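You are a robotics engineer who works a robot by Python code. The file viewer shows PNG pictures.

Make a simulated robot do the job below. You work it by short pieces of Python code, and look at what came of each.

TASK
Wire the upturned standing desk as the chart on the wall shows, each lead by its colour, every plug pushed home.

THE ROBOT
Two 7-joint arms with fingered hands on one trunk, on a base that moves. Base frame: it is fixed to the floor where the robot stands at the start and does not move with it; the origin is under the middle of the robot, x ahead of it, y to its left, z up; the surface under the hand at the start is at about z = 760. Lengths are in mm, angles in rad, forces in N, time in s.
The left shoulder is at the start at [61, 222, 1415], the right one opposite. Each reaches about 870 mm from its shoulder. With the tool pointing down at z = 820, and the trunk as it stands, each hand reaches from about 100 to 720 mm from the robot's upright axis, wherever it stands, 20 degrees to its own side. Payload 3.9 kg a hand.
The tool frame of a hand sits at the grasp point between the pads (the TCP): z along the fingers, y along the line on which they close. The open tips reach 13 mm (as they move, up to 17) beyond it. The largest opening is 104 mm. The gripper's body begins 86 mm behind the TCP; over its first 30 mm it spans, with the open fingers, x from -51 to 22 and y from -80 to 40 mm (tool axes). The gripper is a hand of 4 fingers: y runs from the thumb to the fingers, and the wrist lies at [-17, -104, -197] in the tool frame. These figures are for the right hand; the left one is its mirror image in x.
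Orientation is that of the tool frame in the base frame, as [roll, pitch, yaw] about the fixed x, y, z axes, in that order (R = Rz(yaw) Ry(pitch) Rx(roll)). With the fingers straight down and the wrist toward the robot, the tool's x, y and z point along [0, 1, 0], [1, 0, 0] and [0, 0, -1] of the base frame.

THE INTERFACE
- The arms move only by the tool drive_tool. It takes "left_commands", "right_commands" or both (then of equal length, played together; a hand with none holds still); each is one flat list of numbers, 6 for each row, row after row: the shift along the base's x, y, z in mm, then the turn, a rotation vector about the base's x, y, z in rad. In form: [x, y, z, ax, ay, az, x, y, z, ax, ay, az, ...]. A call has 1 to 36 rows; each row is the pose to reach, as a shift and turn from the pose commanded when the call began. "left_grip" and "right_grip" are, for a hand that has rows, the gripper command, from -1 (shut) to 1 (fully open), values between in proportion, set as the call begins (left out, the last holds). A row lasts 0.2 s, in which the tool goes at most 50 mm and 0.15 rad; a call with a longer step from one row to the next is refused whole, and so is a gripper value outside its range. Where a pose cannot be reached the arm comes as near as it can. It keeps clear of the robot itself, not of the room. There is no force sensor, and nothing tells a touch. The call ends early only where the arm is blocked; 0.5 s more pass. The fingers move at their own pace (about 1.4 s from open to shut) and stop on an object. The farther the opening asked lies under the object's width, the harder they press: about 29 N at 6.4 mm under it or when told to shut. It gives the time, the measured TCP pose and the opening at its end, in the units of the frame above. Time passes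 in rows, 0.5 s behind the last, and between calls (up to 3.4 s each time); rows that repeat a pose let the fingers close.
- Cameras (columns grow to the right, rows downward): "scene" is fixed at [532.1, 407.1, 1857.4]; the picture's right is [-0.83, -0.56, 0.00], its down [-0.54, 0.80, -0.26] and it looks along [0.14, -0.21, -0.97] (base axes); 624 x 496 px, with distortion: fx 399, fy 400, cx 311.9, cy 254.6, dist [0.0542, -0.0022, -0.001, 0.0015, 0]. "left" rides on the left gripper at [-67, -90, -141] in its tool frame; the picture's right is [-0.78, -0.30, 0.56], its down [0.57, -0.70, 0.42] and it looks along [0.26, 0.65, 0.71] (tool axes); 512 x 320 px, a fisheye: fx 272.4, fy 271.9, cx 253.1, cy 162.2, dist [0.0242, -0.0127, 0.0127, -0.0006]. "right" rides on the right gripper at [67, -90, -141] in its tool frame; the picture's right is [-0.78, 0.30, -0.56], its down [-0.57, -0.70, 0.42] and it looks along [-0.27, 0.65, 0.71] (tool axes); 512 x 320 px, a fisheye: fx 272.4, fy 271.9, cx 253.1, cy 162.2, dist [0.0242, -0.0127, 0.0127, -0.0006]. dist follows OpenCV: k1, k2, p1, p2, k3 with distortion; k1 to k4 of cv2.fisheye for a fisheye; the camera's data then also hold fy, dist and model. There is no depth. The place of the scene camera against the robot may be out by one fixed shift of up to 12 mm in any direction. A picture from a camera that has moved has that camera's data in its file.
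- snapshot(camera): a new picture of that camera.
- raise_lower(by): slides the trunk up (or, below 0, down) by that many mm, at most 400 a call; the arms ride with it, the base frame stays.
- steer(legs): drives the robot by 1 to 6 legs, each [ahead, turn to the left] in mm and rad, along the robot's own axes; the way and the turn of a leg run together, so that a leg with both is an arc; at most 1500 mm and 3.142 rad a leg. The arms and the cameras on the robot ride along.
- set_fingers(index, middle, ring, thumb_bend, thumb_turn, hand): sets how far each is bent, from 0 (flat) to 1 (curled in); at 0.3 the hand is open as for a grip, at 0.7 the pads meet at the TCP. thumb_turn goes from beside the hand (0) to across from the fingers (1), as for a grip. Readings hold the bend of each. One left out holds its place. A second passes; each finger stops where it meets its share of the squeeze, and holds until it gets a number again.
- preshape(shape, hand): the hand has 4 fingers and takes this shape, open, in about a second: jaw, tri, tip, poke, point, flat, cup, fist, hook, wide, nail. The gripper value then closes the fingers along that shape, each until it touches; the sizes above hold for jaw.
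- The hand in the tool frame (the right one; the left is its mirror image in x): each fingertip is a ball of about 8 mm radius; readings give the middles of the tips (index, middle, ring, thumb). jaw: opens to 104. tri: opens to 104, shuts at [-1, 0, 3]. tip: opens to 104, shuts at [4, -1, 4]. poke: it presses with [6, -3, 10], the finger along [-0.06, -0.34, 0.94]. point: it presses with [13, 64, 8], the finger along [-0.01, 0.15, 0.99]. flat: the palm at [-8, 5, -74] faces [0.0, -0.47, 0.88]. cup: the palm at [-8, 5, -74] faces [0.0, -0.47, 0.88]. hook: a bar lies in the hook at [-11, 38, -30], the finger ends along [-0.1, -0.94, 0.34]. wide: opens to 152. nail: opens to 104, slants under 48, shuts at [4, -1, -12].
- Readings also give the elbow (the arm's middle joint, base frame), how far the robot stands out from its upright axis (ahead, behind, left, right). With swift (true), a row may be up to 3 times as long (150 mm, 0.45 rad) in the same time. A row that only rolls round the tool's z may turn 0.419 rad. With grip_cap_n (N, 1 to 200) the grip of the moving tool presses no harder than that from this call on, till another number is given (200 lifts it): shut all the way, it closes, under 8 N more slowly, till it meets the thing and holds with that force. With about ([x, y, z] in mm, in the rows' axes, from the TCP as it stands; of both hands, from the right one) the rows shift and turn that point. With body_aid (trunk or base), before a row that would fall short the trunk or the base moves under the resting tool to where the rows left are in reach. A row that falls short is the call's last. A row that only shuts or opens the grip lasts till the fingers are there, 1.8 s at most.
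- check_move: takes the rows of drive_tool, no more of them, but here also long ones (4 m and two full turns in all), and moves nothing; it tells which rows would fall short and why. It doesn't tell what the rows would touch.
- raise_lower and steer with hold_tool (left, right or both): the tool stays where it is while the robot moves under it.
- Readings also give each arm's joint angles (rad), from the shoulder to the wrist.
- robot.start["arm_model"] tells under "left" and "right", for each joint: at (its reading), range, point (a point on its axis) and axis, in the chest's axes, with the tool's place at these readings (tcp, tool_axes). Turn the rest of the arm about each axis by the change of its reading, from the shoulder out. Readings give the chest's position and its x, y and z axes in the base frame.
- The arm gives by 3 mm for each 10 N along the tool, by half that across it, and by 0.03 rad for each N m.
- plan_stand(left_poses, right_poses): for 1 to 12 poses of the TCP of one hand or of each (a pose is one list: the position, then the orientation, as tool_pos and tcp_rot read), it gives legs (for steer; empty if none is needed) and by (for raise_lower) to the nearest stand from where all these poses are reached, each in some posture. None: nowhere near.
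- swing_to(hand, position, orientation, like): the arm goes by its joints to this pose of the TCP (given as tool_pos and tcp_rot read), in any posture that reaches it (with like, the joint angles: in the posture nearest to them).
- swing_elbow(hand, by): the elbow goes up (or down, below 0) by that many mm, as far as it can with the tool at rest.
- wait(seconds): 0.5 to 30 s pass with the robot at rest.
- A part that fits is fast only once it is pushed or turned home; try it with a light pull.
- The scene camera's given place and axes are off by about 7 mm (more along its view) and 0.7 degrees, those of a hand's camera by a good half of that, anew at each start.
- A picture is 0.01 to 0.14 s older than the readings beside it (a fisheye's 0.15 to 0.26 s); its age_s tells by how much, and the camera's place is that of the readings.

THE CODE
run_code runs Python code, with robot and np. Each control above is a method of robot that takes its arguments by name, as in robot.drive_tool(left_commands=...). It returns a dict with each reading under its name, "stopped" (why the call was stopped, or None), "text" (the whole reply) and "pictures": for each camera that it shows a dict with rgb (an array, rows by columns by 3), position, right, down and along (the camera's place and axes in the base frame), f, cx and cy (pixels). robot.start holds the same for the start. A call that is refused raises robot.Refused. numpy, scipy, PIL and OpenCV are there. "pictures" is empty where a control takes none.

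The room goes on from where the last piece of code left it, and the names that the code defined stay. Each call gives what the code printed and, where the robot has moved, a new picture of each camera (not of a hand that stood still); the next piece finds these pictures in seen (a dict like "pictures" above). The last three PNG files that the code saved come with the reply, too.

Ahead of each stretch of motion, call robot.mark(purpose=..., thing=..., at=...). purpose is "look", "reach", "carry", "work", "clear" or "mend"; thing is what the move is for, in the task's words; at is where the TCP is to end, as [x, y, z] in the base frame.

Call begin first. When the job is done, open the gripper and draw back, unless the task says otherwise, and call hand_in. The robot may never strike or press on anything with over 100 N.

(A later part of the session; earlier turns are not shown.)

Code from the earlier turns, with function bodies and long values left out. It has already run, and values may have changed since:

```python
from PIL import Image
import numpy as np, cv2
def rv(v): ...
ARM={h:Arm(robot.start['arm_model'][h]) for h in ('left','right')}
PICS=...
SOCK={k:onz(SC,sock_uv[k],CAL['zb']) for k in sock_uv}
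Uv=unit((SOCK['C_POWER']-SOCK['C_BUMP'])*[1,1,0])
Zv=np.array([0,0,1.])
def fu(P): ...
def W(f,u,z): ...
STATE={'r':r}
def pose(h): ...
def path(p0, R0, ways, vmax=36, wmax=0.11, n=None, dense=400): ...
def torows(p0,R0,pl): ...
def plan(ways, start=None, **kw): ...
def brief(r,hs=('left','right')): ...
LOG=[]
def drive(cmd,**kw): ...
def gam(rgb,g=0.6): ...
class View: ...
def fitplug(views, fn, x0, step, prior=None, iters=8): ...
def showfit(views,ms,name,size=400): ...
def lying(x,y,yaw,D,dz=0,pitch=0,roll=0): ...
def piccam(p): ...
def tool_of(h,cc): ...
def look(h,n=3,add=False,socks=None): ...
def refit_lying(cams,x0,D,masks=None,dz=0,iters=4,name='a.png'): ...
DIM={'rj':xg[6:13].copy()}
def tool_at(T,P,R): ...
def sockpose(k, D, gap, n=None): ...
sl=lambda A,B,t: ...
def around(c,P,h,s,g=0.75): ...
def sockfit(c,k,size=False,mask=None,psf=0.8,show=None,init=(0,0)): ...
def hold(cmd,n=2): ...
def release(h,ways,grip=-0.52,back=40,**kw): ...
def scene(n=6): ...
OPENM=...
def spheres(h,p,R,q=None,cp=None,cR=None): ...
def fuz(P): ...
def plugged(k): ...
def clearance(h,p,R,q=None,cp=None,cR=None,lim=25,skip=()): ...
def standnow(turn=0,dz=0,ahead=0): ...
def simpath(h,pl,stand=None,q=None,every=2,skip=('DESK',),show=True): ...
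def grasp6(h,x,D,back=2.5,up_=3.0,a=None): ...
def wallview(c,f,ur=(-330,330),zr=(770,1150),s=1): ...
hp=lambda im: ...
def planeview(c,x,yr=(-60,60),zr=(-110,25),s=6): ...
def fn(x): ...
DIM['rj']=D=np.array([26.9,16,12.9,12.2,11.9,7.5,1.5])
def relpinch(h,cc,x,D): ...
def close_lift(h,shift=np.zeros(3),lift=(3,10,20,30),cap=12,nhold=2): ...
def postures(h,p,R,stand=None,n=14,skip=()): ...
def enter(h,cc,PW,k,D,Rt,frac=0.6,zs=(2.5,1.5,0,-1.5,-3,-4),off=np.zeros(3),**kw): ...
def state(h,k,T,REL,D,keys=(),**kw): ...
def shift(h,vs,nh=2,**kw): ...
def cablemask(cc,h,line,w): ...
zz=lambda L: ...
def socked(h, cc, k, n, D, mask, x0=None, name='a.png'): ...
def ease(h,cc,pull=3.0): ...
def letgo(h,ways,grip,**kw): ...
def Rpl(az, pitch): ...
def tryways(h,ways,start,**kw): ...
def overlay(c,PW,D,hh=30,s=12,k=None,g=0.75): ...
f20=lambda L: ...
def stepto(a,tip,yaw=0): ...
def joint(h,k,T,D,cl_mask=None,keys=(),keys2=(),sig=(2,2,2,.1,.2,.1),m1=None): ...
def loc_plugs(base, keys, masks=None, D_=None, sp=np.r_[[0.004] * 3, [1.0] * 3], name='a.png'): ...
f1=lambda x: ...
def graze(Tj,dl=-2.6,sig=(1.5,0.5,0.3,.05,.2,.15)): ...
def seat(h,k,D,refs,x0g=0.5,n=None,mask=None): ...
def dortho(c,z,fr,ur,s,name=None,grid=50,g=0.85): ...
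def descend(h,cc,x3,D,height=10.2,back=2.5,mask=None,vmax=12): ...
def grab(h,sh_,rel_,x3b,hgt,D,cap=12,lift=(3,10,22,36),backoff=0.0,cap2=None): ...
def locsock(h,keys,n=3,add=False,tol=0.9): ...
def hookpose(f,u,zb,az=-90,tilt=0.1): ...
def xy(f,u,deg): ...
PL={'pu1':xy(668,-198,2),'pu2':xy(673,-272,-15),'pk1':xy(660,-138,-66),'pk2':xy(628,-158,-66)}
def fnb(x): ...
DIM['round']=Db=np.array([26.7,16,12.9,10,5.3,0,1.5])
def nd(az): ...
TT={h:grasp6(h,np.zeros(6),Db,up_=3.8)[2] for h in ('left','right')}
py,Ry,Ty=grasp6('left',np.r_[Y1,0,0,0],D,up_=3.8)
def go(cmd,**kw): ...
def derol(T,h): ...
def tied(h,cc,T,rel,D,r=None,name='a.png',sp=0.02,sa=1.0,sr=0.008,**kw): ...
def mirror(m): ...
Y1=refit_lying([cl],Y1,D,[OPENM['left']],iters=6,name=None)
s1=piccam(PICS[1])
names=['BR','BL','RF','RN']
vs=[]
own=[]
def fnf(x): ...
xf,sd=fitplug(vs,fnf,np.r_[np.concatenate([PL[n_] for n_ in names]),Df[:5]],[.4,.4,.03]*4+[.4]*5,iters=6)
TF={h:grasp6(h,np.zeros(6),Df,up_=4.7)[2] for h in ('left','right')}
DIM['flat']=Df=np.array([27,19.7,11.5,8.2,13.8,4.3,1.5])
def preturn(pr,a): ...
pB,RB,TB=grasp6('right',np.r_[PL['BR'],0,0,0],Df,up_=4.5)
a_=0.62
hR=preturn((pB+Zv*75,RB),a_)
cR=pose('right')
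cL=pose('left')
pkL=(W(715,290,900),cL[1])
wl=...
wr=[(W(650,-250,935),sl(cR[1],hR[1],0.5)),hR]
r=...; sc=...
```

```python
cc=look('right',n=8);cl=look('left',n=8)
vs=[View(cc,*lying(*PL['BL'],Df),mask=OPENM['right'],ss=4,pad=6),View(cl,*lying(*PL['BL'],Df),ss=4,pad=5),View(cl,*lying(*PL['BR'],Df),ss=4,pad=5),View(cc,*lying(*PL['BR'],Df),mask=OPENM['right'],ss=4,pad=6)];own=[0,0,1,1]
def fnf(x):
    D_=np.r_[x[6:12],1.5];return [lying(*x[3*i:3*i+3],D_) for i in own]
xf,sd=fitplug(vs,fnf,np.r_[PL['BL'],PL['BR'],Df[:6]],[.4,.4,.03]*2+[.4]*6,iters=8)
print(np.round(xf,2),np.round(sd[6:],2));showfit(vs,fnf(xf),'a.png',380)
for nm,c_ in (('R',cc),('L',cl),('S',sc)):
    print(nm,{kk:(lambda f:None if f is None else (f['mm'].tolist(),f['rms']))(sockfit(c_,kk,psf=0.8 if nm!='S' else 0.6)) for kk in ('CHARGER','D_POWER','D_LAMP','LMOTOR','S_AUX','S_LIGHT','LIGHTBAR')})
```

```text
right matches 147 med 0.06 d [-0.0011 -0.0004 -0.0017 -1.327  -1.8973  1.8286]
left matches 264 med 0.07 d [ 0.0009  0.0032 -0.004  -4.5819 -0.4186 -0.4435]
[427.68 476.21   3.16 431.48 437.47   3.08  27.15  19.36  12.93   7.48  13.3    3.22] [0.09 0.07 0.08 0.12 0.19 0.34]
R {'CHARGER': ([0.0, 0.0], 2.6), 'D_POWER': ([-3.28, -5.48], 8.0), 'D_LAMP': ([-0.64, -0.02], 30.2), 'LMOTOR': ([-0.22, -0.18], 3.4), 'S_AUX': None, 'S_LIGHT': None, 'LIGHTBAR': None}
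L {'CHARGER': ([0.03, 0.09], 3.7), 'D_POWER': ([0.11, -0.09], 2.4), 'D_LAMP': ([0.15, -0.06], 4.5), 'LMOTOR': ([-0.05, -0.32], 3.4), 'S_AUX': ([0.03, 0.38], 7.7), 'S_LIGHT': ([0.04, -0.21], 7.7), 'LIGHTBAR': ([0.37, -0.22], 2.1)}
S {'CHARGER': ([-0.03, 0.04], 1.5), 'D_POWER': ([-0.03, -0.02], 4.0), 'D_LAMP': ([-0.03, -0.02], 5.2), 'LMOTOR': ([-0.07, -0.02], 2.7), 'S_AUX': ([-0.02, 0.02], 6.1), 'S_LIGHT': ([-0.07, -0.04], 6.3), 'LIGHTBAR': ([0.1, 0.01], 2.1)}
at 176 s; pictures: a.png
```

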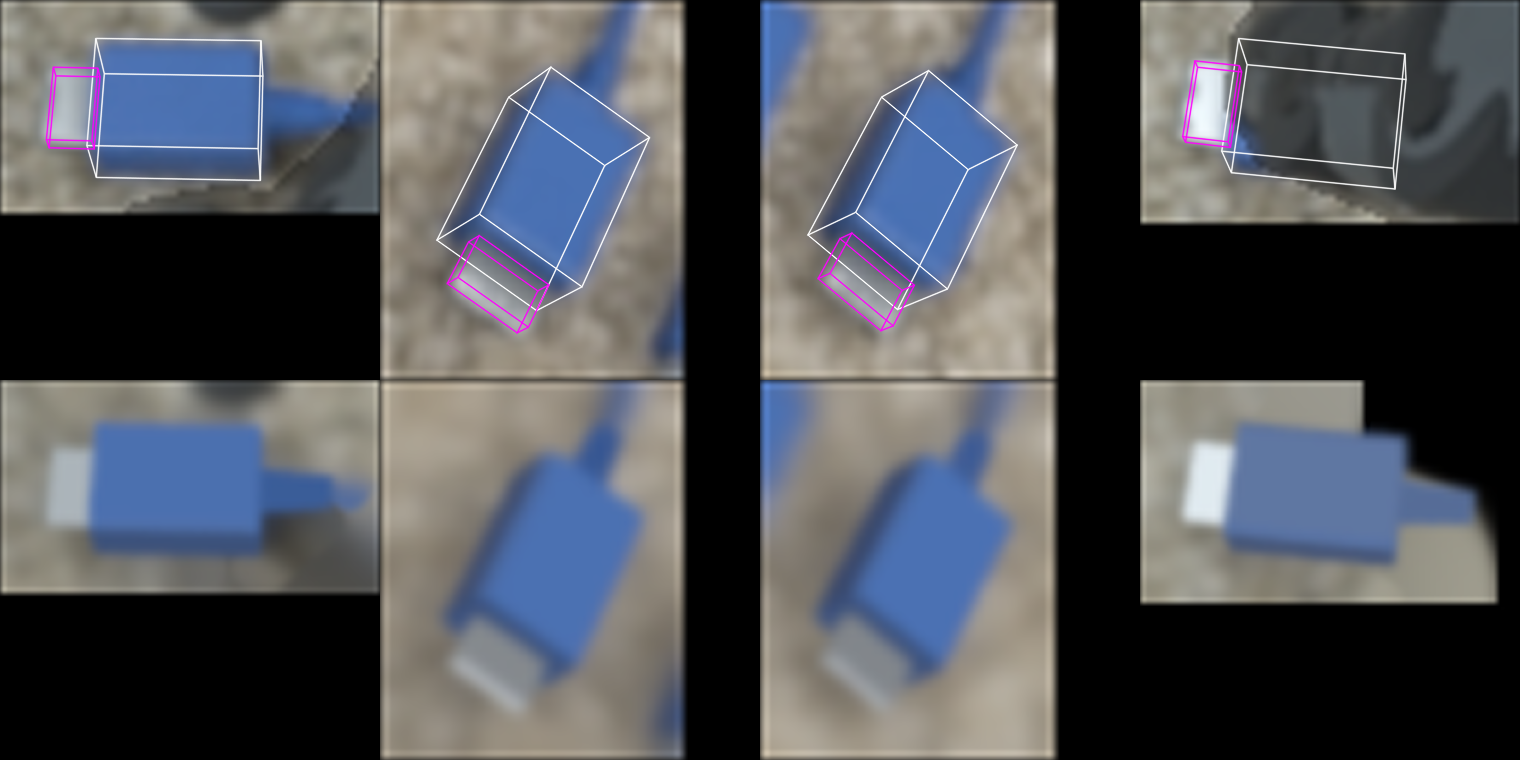

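```python
DIM['flat']=Df=np.array([27,19.4,12.9,7.8,13.6,3.8,1.5]);PL['BL']=xf[:3];PL['BR']=xf[3:6]
def hover(h,cc,x3,D,dz=13,height=10.2,vmax=24,**kw):
    p_,R_,T_=grasp6(h,np.r_[x3[:3],0,0,0] if len(x3)==3 else x3,D,up_=height-D[2]/2)
    r=go(hold(plan({h:[(p_+Zv*dz,R_)]},start={h:tool_of(h,cc)},vmax=vmax)),**kw)
    cc=look(h);x3b=refit_lying([cc],x3[:3],D,[OPENM[h]]);relpinch(h,cc,np.r_[x3b,0,0,0],D);return cc,x3b
cc,x3=hover('right',cc,PL['BR'],Df)
```

```text
t 177.5 stopped None chest [188.7, 21.9, 1180.9] base [189.4, 22.4, 0.552]
right [440.0, 436.8, 782.4] [528.5 324.2] [-3.007, -0.598, 2.791] open 25.8 q [1.466, 0.3, -2.044, 1.487, 0.497, -0.052, 2.011] elbow [616.6, 47.6, 1147.6] tips [8.9, 19.0, 3.3] [-0.4, -20.8, 2.6]
right matches 172 med 0.07 d [-0.0005 -0.0021 -0.0001  0.4069 -0.6912  1.963 ]
plug [431.84 437.71   3.08] [0.04 0.04 0.  ]
pinch rel plug [-2.78 -1.67 15.52] height 21.97 ball line [-0.013 -1.     0.001]
at 178 s; pictures: scene, right, a.png
```

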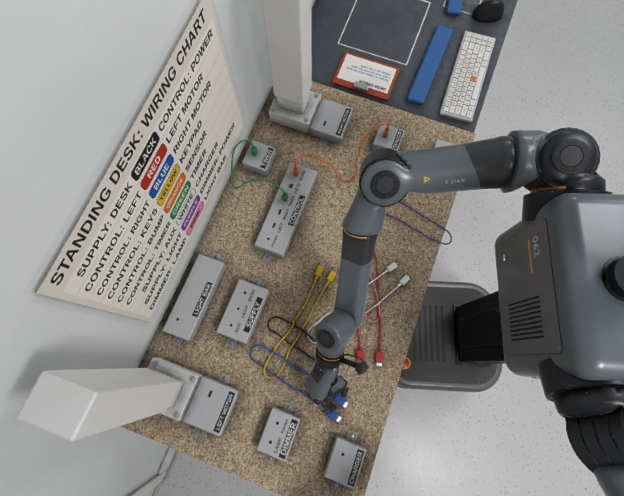

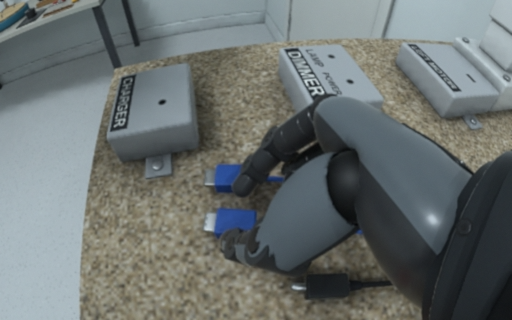

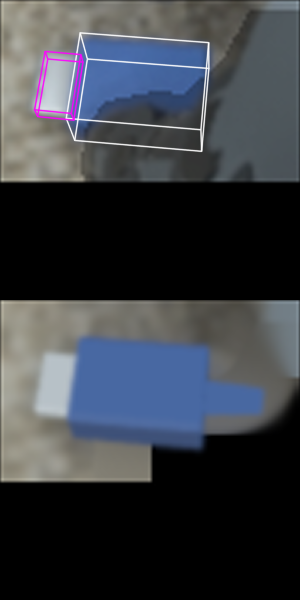

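```python
def descend(h,cc,x3,D,height=10.2,back=2.5,mask=None,vmax=8):
    p_,R_,T_=grasp6(h,np.r_[x3[:3],0,0,0] if len(x3)==3 else x3,D,back=back,up_=height-D[2]/2)
    st=tool_of(h,cc);dz=st[0][2]-p_[2]
    r=drive(hold(plan({h:[(p_+Zv*dz*0.6,R_),(p_,R_)]},start={h:st},vmax=vmax)))
    cc=look(h);x3b=refit_lying([cc],x3[:3],D,[OPENM[h] if mask is None else mask])
    T,sh_,rel_=relpinch(h,cc,np.r_[x3b,0,0,0],D)
    Image.fromarray(around(cc,np.r_[x3b[:2],765],50,8)).save('b.png')
    return cc,x3b,T,sh_,rel_
cc,x3b,T,sh_,rel_=descend('right',cc,x3,Df)
```

```text
t 178.8 stopped None chest [188.7, 21.8, 1180.9] base [189.4, 22.4, 0.552]
right [439.2, 432.4, 771.6] [526.7 320.1] [-3.007, -0.596, 2.807] open 26.1 q [1.44, 0.293, -2.047, 1.468, 0.489, -0.04, 1.99] elbow [615.9, 43.9, 1140.2] tips [8.9, 19.0, 3.3] [-0.4, -20.8, 2.6]
right matches 175 med 0.07 d [ 0.0003 -0.0009  0.002  -0.1906 -1.0374  1.1609]
plug [431.88 437.76   3.09] [0.03 0.04 0.  ]
pinch rel plug [-2.13  2.85  5.34] height 11.79 ball line [-0.007 -1.     0.002]
at 179 s; pictures: scene, right, a.png, b.png
```

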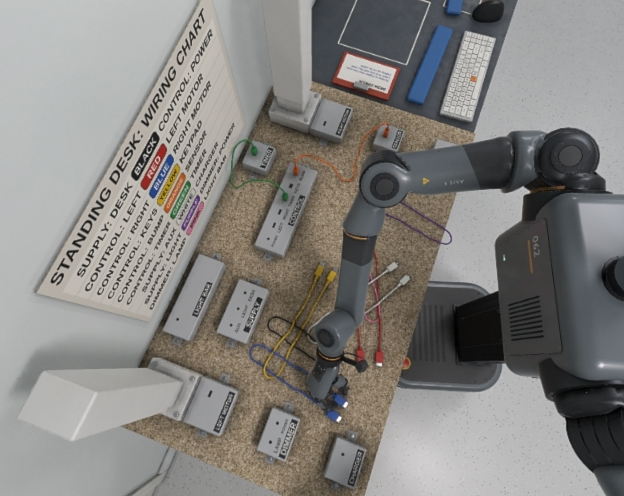

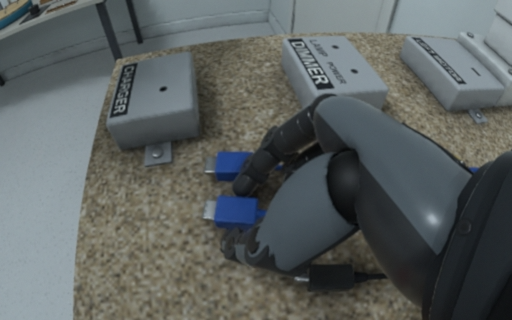

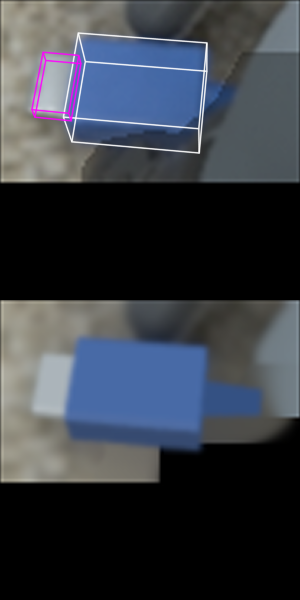

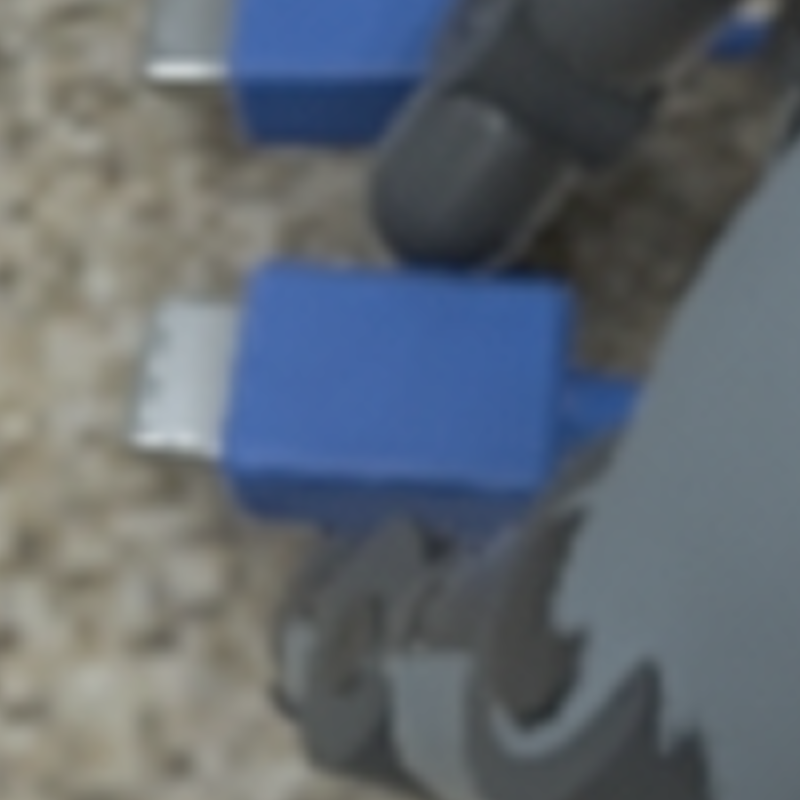

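```python
def nudge(h,v,x3,D,nh=2):
    r=drive({h+'_commands':[float(q) for q in np.r_[v,0,0,0]]*(1+nh)})
    cc=look(h);x3b=refit_lying([cc],x3[:3],D,[OPENM[h]]);T,sh_,rel_=relpinch(h,cc,np.r_[x3b,0,0,0],D);return cc,x3b,T,sh_,rel_
cc,x3b,T,sh_,rel_=nudge('right',sh_*0.85-Zv*1.6,x3b,Df,nh=1)
```

```text
t 179.3 stopped None chest [188.7, 21.5, 1181.0] base [189.4, 22.4, 0.552]
right [440.6, 435.1, 771.2] [528.7 322.4] [-3.01, -0.597, 2.807] open 26.5 q [1.442, 0.283, -2.053, 1.452, 0.496, -0.033, 1.99] elbow [616.1, 44.7, 1141.4] tips [8.9, 19.0, 3.3] [-0.4, -20.8, 2.6]
right matches 174 med 0.07 d [-0.0018 -0.0008  0.0011 -0.6752 -0.1565  0.4644]
plug [431.87 437.73   3.09] [0.03 0.04 0.  ]
pinch rel plug [-2.44  1.44  4.36] height 10.81 ball line [-0.005 -1.     0.002]
at 179 s; pictures: scene, a.png
```

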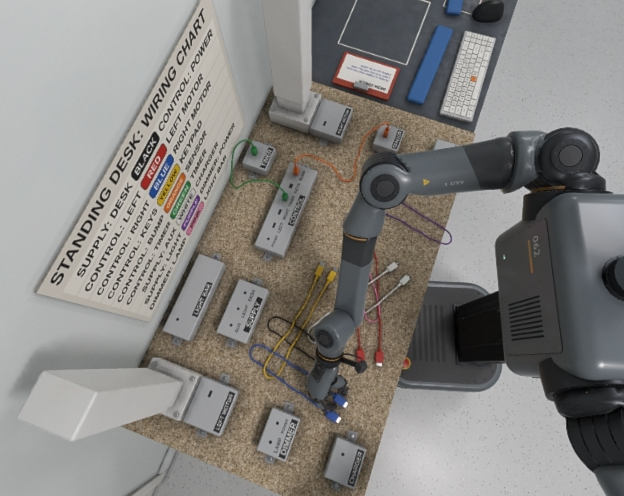

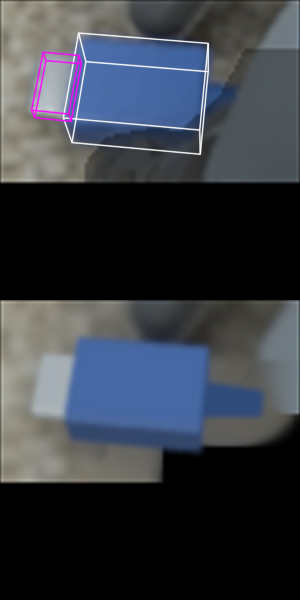

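```python
import inspect
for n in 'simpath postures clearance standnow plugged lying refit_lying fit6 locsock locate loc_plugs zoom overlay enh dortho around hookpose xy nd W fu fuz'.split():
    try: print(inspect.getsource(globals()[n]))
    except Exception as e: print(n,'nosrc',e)
print(PL)
print({k:np.round(fuz(v),1) if hasattr(v,'__len__') and len(v)==3 else v for k,v in SOCK.items()})
```

```text
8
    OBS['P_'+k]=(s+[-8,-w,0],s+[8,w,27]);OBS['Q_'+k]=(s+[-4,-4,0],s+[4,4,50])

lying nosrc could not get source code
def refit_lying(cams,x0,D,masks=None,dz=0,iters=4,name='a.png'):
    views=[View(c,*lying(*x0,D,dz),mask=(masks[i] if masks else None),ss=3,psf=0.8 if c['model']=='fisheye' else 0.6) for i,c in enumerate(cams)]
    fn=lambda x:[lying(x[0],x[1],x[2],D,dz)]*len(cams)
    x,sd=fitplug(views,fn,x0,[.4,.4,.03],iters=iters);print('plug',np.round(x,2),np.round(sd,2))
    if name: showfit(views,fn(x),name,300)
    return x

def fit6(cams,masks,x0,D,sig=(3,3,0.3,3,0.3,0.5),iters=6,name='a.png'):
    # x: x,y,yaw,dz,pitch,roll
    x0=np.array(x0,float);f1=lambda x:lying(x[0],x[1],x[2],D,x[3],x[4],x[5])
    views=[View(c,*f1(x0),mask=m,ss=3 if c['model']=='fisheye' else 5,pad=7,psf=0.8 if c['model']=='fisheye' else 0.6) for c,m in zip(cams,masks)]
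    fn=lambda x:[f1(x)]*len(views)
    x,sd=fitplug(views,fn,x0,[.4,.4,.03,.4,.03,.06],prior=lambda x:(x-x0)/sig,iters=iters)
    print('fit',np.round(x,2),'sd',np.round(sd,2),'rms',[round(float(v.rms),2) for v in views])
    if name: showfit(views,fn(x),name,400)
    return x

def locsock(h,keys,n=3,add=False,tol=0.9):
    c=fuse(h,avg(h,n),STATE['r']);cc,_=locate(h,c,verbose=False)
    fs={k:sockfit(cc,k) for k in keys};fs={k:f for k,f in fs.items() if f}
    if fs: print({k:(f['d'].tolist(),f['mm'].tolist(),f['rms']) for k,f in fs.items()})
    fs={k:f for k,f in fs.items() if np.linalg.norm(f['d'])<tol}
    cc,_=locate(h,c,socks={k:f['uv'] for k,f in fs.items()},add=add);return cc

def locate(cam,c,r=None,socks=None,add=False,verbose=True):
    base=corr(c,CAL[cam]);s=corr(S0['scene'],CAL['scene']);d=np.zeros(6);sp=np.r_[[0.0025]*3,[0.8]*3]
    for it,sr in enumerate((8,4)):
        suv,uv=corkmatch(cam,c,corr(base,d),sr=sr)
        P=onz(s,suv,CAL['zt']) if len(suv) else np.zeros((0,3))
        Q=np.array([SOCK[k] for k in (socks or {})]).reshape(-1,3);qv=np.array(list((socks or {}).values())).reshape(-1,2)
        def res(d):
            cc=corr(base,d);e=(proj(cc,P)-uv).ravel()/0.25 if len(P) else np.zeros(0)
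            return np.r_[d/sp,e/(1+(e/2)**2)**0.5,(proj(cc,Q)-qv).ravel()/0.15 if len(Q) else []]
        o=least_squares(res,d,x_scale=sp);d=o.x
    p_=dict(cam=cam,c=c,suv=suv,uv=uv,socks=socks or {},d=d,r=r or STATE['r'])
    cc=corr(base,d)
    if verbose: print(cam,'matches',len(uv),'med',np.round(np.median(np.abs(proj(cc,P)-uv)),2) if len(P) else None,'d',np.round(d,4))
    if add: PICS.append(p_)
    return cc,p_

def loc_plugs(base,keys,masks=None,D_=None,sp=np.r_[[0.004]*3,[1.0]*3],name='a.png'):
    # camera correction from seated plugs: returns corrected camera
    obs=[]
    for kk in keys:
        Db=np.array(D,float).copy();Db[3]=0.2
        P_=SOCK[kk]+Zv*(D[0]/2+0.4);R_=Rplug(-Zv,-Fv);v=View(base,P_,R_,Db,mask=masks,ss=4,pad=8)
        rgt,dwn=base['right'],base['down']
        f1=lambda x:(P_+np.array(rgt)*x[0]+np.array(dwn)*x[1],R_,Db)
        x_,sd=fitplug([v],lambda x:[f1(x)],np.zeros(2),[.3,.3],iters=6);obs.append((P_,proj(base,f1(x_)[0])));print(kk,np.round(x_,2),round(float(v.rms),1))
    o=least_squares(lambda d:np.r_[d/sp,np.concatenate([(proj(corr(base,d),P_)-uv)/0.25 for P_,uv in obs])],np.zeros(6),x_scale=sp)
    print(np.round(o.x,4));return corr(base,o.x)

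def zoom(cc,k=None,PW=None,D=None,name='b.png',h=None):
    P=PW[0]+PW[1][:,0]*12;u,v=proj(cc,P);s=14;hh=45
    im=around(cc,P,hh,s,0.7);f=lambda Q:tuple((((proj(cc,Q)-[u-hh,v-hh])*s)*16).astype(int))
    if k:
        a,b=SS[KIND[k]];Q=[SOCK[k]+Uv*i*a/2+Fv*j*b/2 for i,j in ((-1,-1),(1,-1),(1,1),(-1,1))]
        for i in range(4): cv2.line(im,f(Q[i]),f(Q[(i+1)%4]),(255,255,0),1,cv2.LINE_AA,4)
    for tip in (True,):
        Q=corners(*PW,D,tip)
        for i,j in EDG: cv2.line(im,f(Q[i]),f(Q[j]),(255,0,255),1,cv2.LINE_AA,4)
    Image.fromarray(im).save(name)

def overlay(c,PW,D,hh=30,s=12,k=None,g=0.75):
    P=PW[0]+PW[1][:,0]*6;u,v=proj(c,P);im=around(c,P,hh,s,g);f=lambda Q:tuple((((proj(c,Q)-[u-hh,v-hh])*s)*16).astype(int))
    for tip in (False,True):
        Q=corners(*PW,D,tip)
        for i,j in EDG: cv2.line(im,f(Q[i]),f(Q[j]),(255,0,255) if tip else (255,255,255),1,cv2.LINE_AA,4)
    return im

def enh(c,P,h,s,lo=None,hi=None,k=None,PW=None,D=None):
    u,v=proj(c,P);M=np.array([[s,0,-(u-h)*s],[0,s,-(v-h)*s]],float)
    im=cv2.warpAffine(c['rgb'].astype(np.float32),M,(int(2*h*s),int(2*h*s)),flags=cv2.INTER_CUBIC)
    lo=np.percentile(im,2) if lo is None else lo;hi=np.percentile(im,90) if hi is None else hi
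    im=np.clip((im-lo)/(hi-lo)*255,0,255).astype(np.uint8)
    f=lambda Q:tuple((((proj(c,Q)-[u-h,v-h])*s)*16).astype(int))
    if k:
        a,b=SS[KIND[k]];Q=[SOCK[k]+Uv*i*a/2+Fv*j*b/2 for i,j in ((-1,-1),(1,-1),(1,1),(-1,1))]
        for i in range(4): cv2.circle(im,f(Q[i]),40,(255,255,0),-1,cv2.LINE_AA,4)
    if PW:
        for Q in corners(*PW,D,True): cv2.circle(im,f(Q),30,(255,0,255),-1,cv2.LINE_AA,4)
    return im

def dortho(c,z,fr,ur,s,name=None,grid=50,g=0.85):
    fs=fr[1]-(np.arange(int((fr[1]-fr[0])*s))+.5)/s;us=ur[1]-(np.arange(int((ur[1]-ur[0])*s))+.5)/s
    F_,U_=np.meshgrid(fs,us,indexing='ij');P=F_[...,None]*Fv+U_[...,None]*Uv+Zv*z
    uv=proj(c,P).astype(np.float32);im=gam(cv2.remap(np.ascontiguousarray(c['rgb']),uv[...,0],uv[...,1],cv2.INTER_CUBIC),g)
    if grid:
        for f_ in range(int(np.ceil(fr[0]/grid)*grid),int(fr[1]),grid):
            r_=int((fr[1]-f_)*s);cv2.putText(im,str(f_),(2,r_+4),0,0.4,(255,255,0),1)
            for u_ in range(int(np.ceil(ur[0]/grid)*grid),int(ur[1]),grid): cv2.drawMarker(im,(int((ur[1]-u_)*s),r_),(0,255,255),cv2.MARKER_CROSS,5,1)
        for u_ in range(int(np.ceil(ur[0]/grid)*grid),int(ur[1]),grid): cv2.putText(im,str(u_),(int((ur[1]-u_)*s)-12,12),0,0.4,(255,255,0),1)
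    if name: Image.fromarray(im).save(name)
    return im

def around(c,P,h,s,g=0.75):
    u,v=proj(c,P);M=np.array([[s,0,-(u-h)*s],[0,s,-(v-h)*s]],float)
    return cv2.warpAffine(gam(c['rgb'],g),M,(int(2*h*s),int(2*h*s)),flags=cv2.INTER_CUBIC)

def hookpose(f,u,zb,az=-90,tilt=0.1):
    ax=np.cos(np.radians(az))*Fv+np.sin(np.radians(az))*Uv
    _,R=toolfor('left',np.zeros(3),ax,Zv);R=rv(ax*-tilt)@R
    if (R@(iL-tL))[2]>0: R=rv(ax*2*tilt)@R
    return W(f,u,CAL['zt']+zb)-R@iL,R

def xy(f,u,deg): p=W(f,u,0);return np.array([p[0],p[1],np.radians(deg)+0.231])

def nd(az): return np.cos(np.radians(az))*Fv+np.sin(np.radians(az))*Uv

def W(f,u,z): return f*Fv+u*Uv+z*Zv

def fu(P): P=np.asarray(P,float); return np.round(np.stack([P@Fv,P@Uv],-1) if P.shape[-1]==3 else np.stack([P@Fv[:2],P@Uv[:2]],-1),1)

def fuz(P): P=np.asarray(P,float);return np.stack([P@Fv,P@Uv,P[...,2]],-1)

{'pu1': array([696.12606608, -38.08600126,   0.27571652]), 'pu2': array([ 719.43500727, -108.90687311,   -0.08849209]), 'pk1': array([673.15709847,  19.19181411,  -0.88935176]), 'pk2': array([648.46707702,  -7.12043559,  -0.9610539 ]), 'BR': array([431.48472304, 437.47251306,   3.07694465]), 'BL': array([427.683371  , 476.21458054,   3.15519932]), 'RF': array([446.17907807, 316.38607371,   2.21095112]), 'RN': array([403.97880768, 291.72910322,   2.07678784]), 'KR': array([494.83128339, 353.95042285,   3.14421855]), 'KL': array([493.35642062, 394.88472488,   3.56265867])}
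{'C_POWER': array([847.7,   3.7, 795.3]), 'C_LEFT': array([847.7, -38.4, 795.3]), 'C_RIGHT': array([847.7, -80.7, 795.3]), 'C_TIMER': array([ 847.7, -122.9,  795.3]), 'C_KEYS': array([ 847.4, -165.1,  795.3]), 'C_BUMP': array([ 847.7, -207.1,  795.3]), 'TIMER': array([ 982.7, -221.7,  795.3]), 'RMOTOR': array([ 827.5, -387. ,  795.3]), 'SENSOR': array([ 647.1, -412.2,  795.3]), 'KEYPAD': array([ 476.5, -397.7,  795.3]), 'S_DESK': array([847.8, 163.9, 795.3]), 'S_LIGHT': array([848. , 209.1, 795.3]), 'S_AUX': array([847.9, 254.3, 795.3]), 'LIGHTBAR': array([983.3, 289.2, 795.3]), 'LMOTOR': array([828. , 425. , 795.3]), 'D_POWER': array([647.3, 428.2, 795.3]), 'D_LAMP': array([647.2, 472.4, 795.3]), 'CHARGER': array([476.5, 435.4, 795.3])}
at 179 s; pictures: none, as the robot has not moved
```

```python
sc=scene()
dortho(sc,762,(360,1040),(-520,560),1.3,'a.png')
dortho(sc,762,(380,800),(-100,480),2.4,'b.png')
brief(STATE['r'])
```

```text
t 179.3 stopped None chest [188.7, 21.5, 1181.0] base [189.4, 22.4, 0.552]
left [304.6, 621.3, 897.8] [439.  534.8] [-3.001, 0.598, 2.67] open 23.6 q [-1.096, 1.379, 0.604, 2.175, 1.456, -0.438, 0.84] elbow [-109.4, 417.6, 1198.1] tips [-8.5, 17.9, 3.5] [0.3, -20.1, 3.2]
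right [440.6, 435.1, 771.2] [528.7 322.4] [-3.01, -0.597, 2.807] open 26.5 q [1.442, 0.283, -2.053, 1.452, 0.496, -0.033, 1.99] elbow [616.1, 44.7, 1141.4] tips [8.9, 19.0, 3.3] [-0.4, -20.8, 2.6]
at 179 s; pictures: a.png, b.png
```

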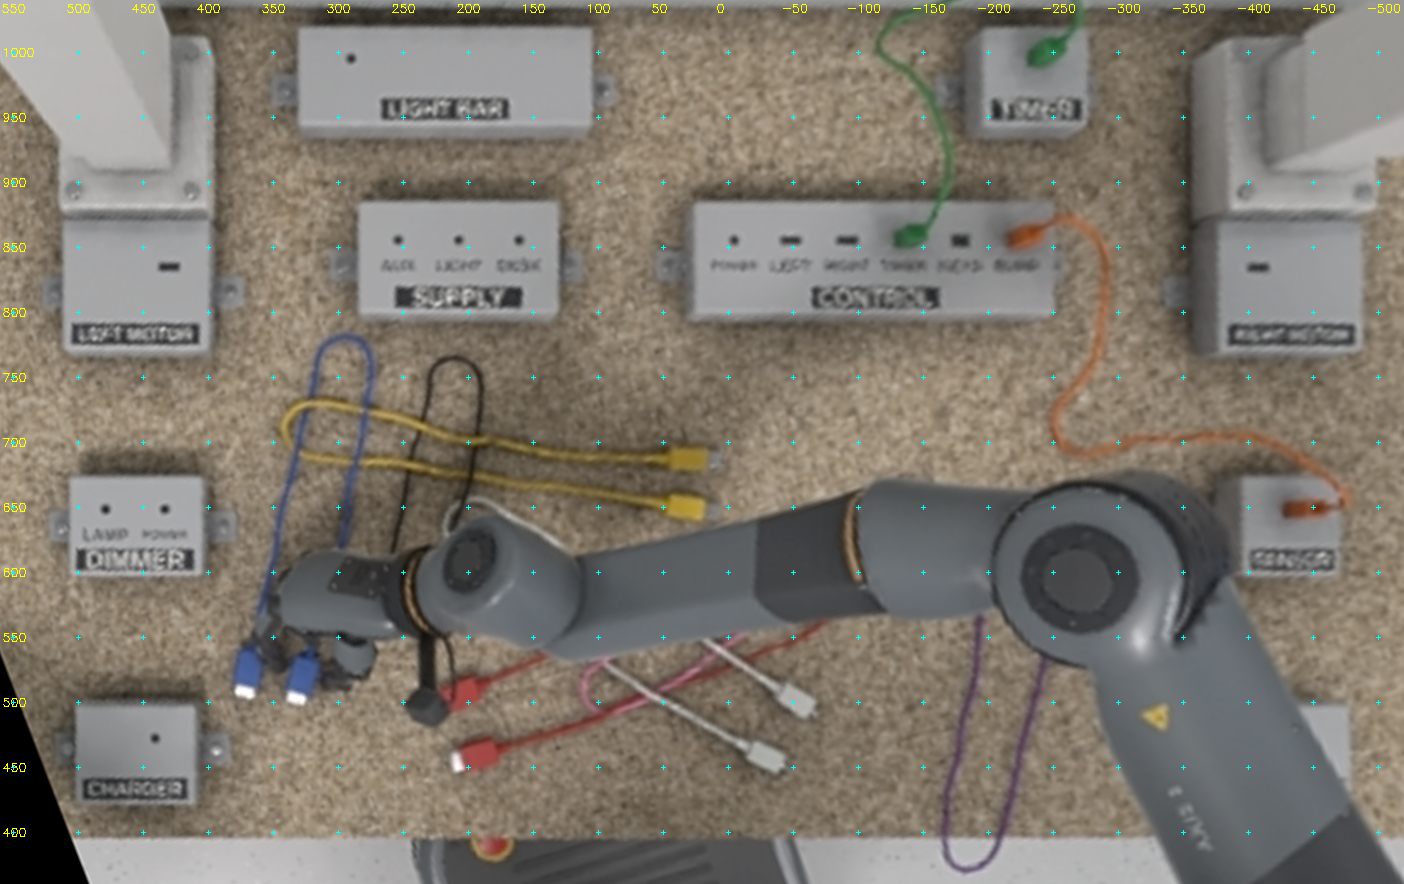

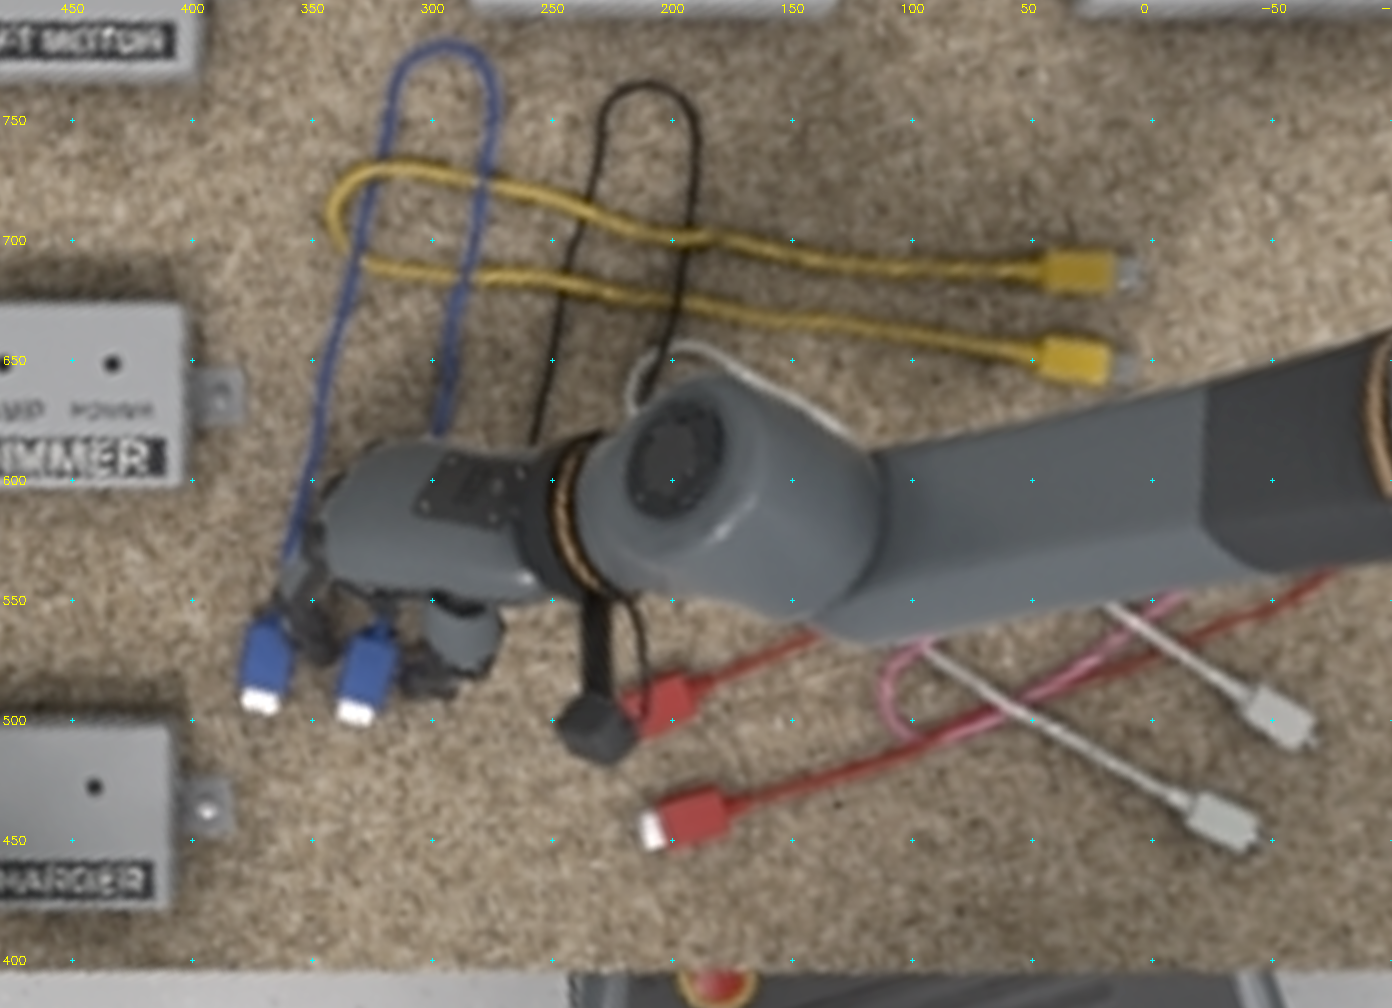

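```python
robot.mark(purpose='carry',thing='blue lead, first plug',at=[float(v) for v in pose('right')[0]+Zv*36])
r=grab('right',sh_,rel_,x3b,10.1,Df,cap=14)
cc=look('right');T,PW=tied('right',cc,T,(2.5,0,-3.8),Df,sp=0.1)
print(np.round(fuz(PW[0]),1),np.round(fuz(PW[1].T),3))
Image.fromarray(around(cc,PW[0],60,7)).save('b.png')
```

```text
t 180.0 stopped None chest [187.7, 22.3, 1180.3] base [189.4, 22.4, 0.552]
right [440.9, 436.5, 771.6] [529.3 323.7] [-3.01, -0.599, 2.807] open 24.0 q [1.443, 0.278, -2.054, 1.443, 0.499, -0.026, 1.99] elbow [612.9, 46.3, 1140.6] tips [8.9, 19.0, 3.3] [-0.4, -23.1, 2.6]
t 182.0 stopped None chest [188.1, 22.8, 1180.2] base [189.4, 22.4, 0.552]
right [440.8, 435.9, 805.3] [529.  323.1] [-3.009, -0.599, 2.811] open 12.1 q [1.545, 0.325, -2.058, 1.541, 0.534, -0.033, 2.018] elbow [617.1, 44.6, 1173.6] tips [7.9, 13.3, 3.7] [0.3, -18.2, 3.0]
right matches 156 med 0.07 d [-0.0021  0.0006 -0.002  -0.981  -1.1381  1.1836]
in hand change [-0.804 -0.639 -0.051  0.    -0.018  0.069] sd [0.057 0.099 0.156 0.007 0.01  0.006] rms [10.4]
rel [ 1.58 -0.75 -3.88]
[521.6 325.7 801.2] [[-0.978  0.208  0.016]
 [-0.208 -0.978 -0.002]
 [ 0.015 -0.005  1.   ]]
at 182 s; pictures: scene, right, a.png, b.png
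```

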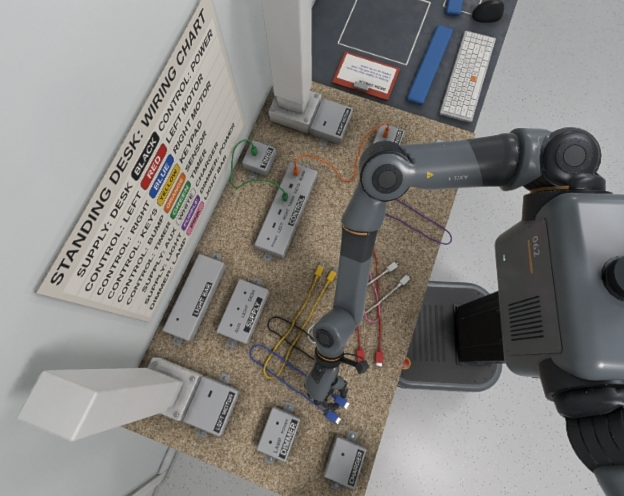

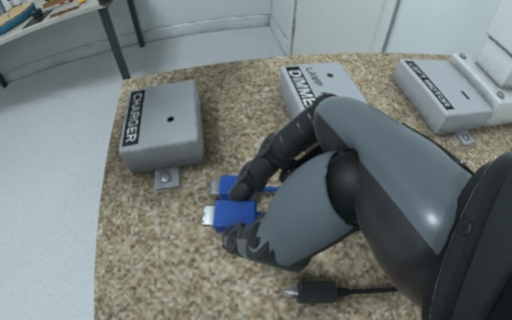

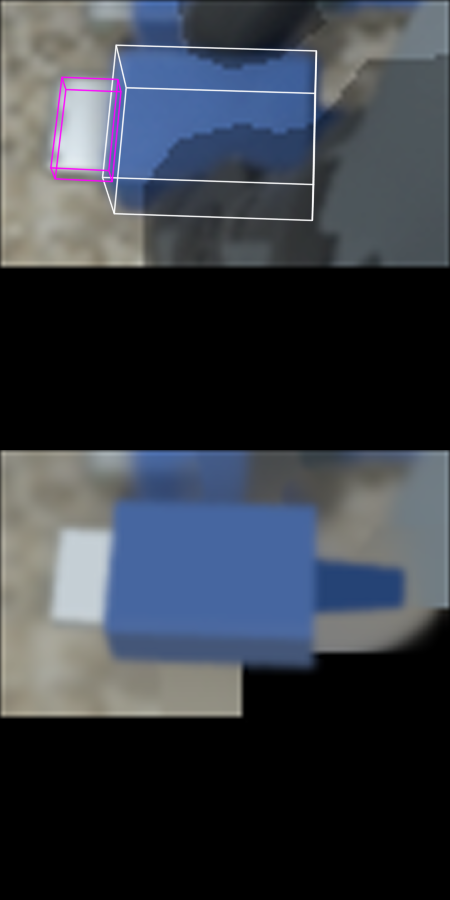

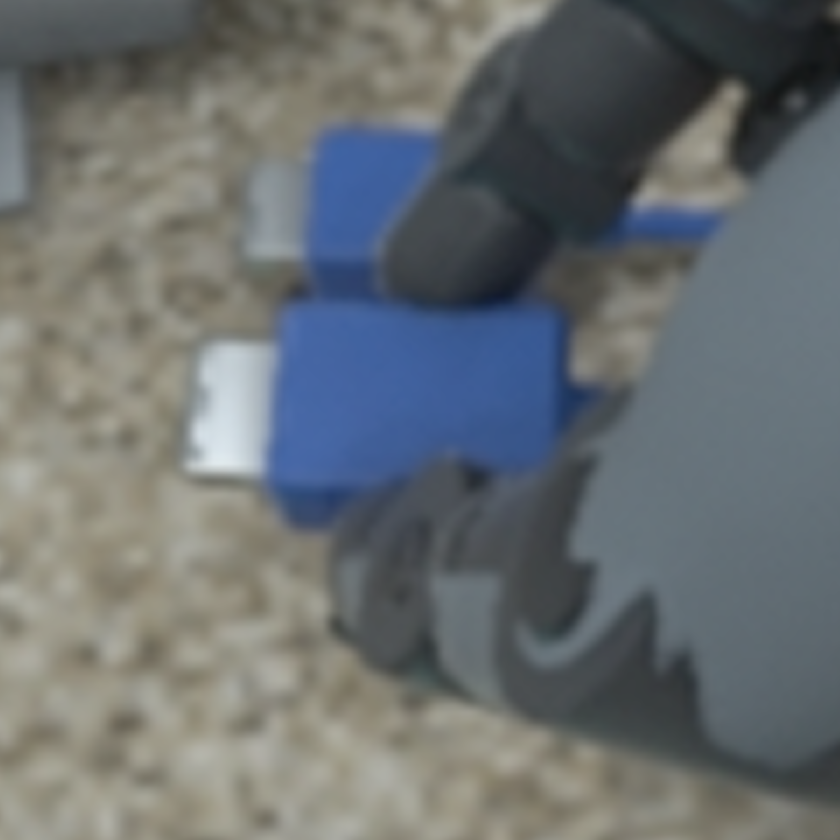

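```python
TR=T
def armdist(pl,Rl,ql,pr,Rr,qr,stand=None):
    cp,cR=stand or standnow()
    a=spheres('left',pl,Rl,ql,cp,cR);b=spheres('right',pr,Rr,qr,cp,cR)
    d=[(np.linalg.norm(s[0]-t[0])-s[1]-t[1],s[2],t[2]) for s in a for t in b];d.sort(key=lambda x:x[0]);return round(d[0][0]),d[0][1],d[0][2]
stR=tool_of('right',cc)
wR=[tool_at(TR,W(570,315,900),Rpl(172,22)),tool_at(TR,W(720,290,980),Rpl(178,60)),tool_at(TR,W(870,200,975),Rpl(180,90))]
plR=path(*stR,wR);print(len(plR))
qR=simpath('right',plR)
print(fuz(py),np.round(fuz(Ry.T),2))
stL=pose('left')
wL=[(W(560,300,900),sl(stL[1],Ry,0.6)),(py+Zv*50+Uv*20,Ry),(py+Zv*13,Ry)]
plL=path(*stL,wL);print(len(plL));qL=simpath('left',plL)
print(armdist(*plL[-1],qL,*plR[-1],qR))
```

```text
17
0 [533. 323. 819.] [ 1.6   0.34 -2.05  1.59  0.6  -0.08  1.95] e 0 elb [ 614.  -95. 1190.] {}
2 [554. 319. 874.] [ 1.82  0.39 -2.08  1.73  0.68 -0.19  1.9 ] e 0 elb [ 607.  -91. 1260.] {}
4 [583. 313. 916.] [ 1.99  0.42 -2.11  1.81  0.75 -0.28  1.79] e 0 elb [ 591.  -91. 1310.] {}
6 [623. 307. 951.] [ 2.07  0.47 -2.11  1.84  0.76 -0.38  1.66] e 0 elb [ 583. -100. 1335.] {}
8 [671. 300. 978.] [ 2.07  0.52 -2.09  1.83  0.71 -0.48  1.51] e 0 elb [ 586. -114. 1340.] {}
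10 [723. 289. 988.] [ 1.99  0.57 -2.07  1.79  0.55 -0.58  1.4 ] e 0 elb [ 599. -130. 1322.] {}
12 [778. 264. 988.] [ 1.85  0.65 -2.04  1.75  0.28 -0.67  1.33] e 0 elb [ 617. -159. 1289.] {}
14 [834. 224. 985.] [ 1.69  0.75 -2.    1.69 -0.03 -0.69  1.29] e 0 elb [ 629. -198. 1252.] {}
16 [866. 200. 982.] [ 1.57  0.81 -1.93  1.63 -0.21 -0.68  1.27] e 0 elb [ 631. -222. 1225.] {}
[685.67004175  38.92242207 769.58660497] [[-0.21  0.8  -0.56]
 [ 0.98  0.18 -0.11]
 [ 0.01 -0.57 -0.82]]
19
0 [446. 521. 898.] [-0.91  1.23  0.51  2.21  1.35 -0.61  0.83] e 0 elb [ -20.  422. 1145.] {}
2 [476. 464. 899.] [-0.79  1.21  0.38  2.31  1.19 -0.66  0.94] e 0 elb [  -8.  427. 1124.] {}
4 [507. 403. 900.] [-0.63  1.24  0.2   2.39  1.04 -0.7   1.07] e 0 elb [  17.  442. 1110.] {}
6 [538. 342. 900.] [-0.39  1.26 -0.06  2.42  0.9  -0.74  1.19] e 0 elb [  56.  459. 1094.] {}
8 [570. 282. 899.] [-0.11  1.19 -0.34  2.43  0.77 -0.84  1.27] e 0 elb [ 105.  466. 1063.] {}
10 [604. 224. 892.] [ 0.12  1.02 -0.58  2.36  0.64 -0.96  1.32] e 0 elb [ 161.  455. 1020.] {}
12 [638. 167. 877.] [ 0.28  0.84 -0.75  2.24  0.54 -1.02  1.34] e 0 elb [216. 430. 988.] {}
14 [669. 111. 854.] [ 0.39  0.66 -0.87  2.08  0.46 -1.02  1.34] e 0 elb [262. 397. 967.] {}
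16 [686.  57. 817.] [ 0.45  0.51 -0.98  1.91  0.4  -0.95  1.32] e 0 elb [291. 362. 952.] {}
18 [686.  39. 783.] [ 0.43  0.44 -1.02  1.81  0.33 -0.89  1.33] e 0 elb [290. 344. 941.] {}
(43, 'wrist', 'cam')
at 182 s; pictures: none, as the robot has not moved
```

```python
def qs(h,pl,q=None,stand=None):
    cp,cR=stand or standnow();q=np.array(STATE['r'][h+'_joint angles']) if q is None else q;out=[]
    for i,(p,R) in enumerate(pl):
        q,e=ARM[h].ik(cR.T@(p-cp),cR.T@R,q,it=25 if i==0 else 8,null=0.02);out.append(q.copy())
    return out
TY=(Ry.T@(lying(*Y1,D)[0]-py),Ry.T@lying(*Y1,D)[1])
qsL=qs('left',plL)
wL2=[tool_at(TY,W(660,90,820),Rpl(-90,0)),tool_at(TY,W(650,300,860),Rpl(-90,10)),tool_at(TY,W(710,560,900),Rpl(-90,20))]
plL2=path(*plL[-1],wL2);qsL2=qs('left',plL2,qsL[-1])
for P_,az,pt in [((870,200,975),180,90),((900,180,1020),180,90),((900,160,1030),180,70),((880,150,1030),180,45),((920,200,1010),180,60),((900,220,1050),180,90)]:
    wR=[tool_at(TR,W(570,315,900),Rpl(172,min(22,pt))),tool_at(TR,W(720,290,1000),Rpl(178,pt*0.66)),tool_at(TR,W(*P_),Rpl(az,pt))]
    plR=path(*stR,wR);qR=qs('right',plR)[-1]
    dd=[armdist(*a,q,*plR[-1],qR) for a,q in zip(plL+plL2,qsL+qsL2)]
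    print(P_,pt,min(dd),np.round(qR,2),clearance('right',*plR[-1],qR,*standnow(),lim=60),round(np.linalg.norm(W(*P_)-W(725,322,762))),tryways('right',wR,stR))
simpath('left',plL2,q=qsL[-1],every=3)
```

```text
(870, 200, 975) 90 (22, 'palmI', 'cam') [ 1.57  0.81 -1.93  1.63 -0.21 -0.68  1.27] {} 285 (18, 'every row is in reach')
(900, 180, 1020) 90 (73, 'cam', 'cam') [ 1.6   0.9  -1.88  1.63 -0.14 -0.57  1.18] {} 343 (19, 'every row is in reach')
(900, 160, 1030) 70 (116, 'cam', 'cam') [ 1.8   0.95 -2.    1.65  0.49 -0.3   0.94] {} 359 (18, 'every row is in reach')
(880, 150, 1030) 45 (174, 'cam', 'cam') [ 2.08  0.77 -2.46  1.34  0.24  0.39  1.78] {} 354 (18, 'every row is in reach')
(920, 200, 1010) 60 (150, 'cam', 'cam') [ 1.99  0.63 -2.36  1.35  0.87  0.02  1.02] {} 338 (18, 'every row is in reach')
(900, 220, 1050) 90 (87, 'wrist', 'cam') [ 1.71  0.8  -1.91  1.57  0.   -0.57  1.14] {} 352 (18, 'every row is in reach')
0 [680.  49. 792.] [ 0.41  0.48 -1.01  1.86  0.35 -0.91  1.32] e 0 elb [283. 354. 943.] {}
3 [652. 132. 835.] [ 0.36  0.75 -0.88  2.1   0.52 -0.95  1.25] e 0 elb [245. 414. 977.] {}
6 [642. 232. 854.] [ 0.34  1.   -0.74  2.16  0.74 -0.9   1.11] e 0 elb [ 212.  460. 1028.] {}
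9 [655. 332. 870.] [ 0.38  1.16 -0.65  2.05  1.01 -0.84  0.89] e 0 elb [ 204.  484. 1073.] {}
12 [678. 430. 887.] [ 0.49  1.22 -0.62  1.83  1.25 -0.85  0.6 ] e 0 elb [ 218.  492. 1098.] {}
15 [700. 528. 901.] [ 0.64  1.17 -0.62  1.49  1.42 -0.92  0.28] e 0 elb [ 251.  490. 1107.] {}
17 [709. 566. 907.] [ 0.72  1.13 -0.62  1.32  1.45 -0.96  0.15] e 0 elb [ 271.  486. 1109.] {}
at 182 s; pictures: scene
```

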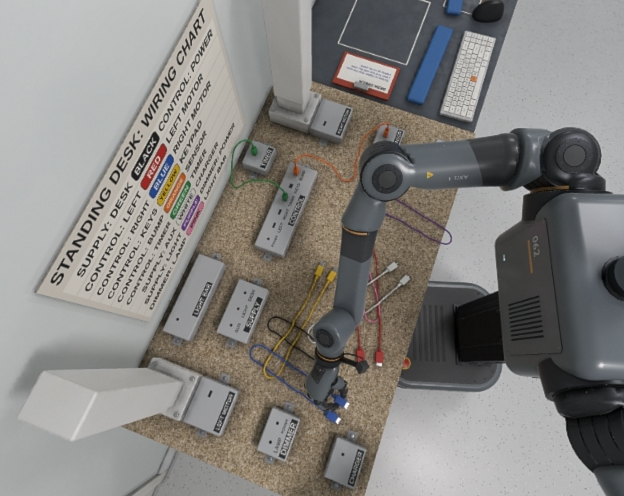

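```python
wR=[tool_at(TR,W(570,315,895),Rpl(172,18)),tool_at(TR,W(720,285,985),Rpl(178,45)),tool_at(TR,W(895,170,1005),Rpl(180,68))]
plR=path(*stR,wR)
wL=[(W(560,300,890),sl(stL[1],Ry,0.6)),(py+Zv*60+Uv*25,Ry),(py+Zv*20,Ry)]
plL=path(*stL,wL)
for dl in (8,10,12):
    pL=[stL]*dl+plL;pR=plR+[plR[-1]]*(len(pL)-len(plR))
    qa=qs('left',pL);qb=qs('right',pR)
    dd=[armdist(*a,q,*b,q2) for a,q,b,q2 in zip(pL,qa,pR,qb)];print(dl,len(pL),min(dd),int(np.argmin([d[0] for d in dd])))
dl=10;pL=[stL]*dl+plL;pR=plR+[plR[-1]]*(len(pL)-len(plR))
cmd=hold({'left_commands':torows(*stL,pL),'right_commands':torows(*stR,pR)},2)
print(robot.check_move(**cmd)['text'][:300])
```

```text
8 26 (101, 'cam', 'cam') 22
10 28 (101, 'cam', 'cam') 24
12 30 (101, 'cam', 'cam') 26
every row is in reach
left fingertips at the last pose, as now bent (base frame): [[678.0, 194.0, 789.0], [644.0, 226.0, 821.0], [632.0, 244.0, 818.0], [640.0, 185.0, 790.0]]
right fingertips at the last pose, as now bent (base frame): [[825.0, 385.0, 1009.0], [810.0, 356.0, 1065.0], [822.0, 351.0,
at 182 s; pictures: scene
```

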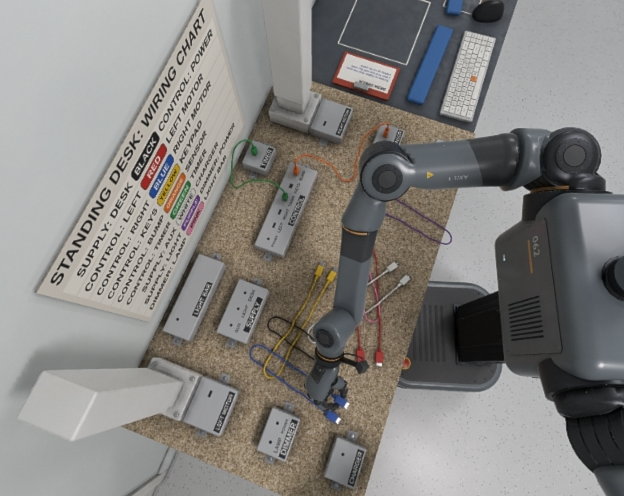

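```python
robot.mark(purpose='carry',thing='blue lead, first plug',at=[float(v) for v in wR[-1][0]])
r=go(hold({'right_commands':torows(*stR,plR)},1))
sc=scene();dortho(sc,762,(400,1000),(-100,520),1.9,'a.png')
```

```text
t 185.8 stopped None chest [188.8, 21.8, 1180.4] base [189.4, 22.4, 0.552]
right [829.7, 370.6, 1011.7] [892.6 170.4] [2.891, 0.546, 3.027] open 11.0 q [1.932, 0.827, -2.257, 1.517, 0.014, -0.15, 1.616] elbow [642.3, -68.6, 1310.5] tips [7.9, 12.7, 4.9] [1.5, -17.8, 3.6]
at 186 s; pictures: scene, right, a.png
```

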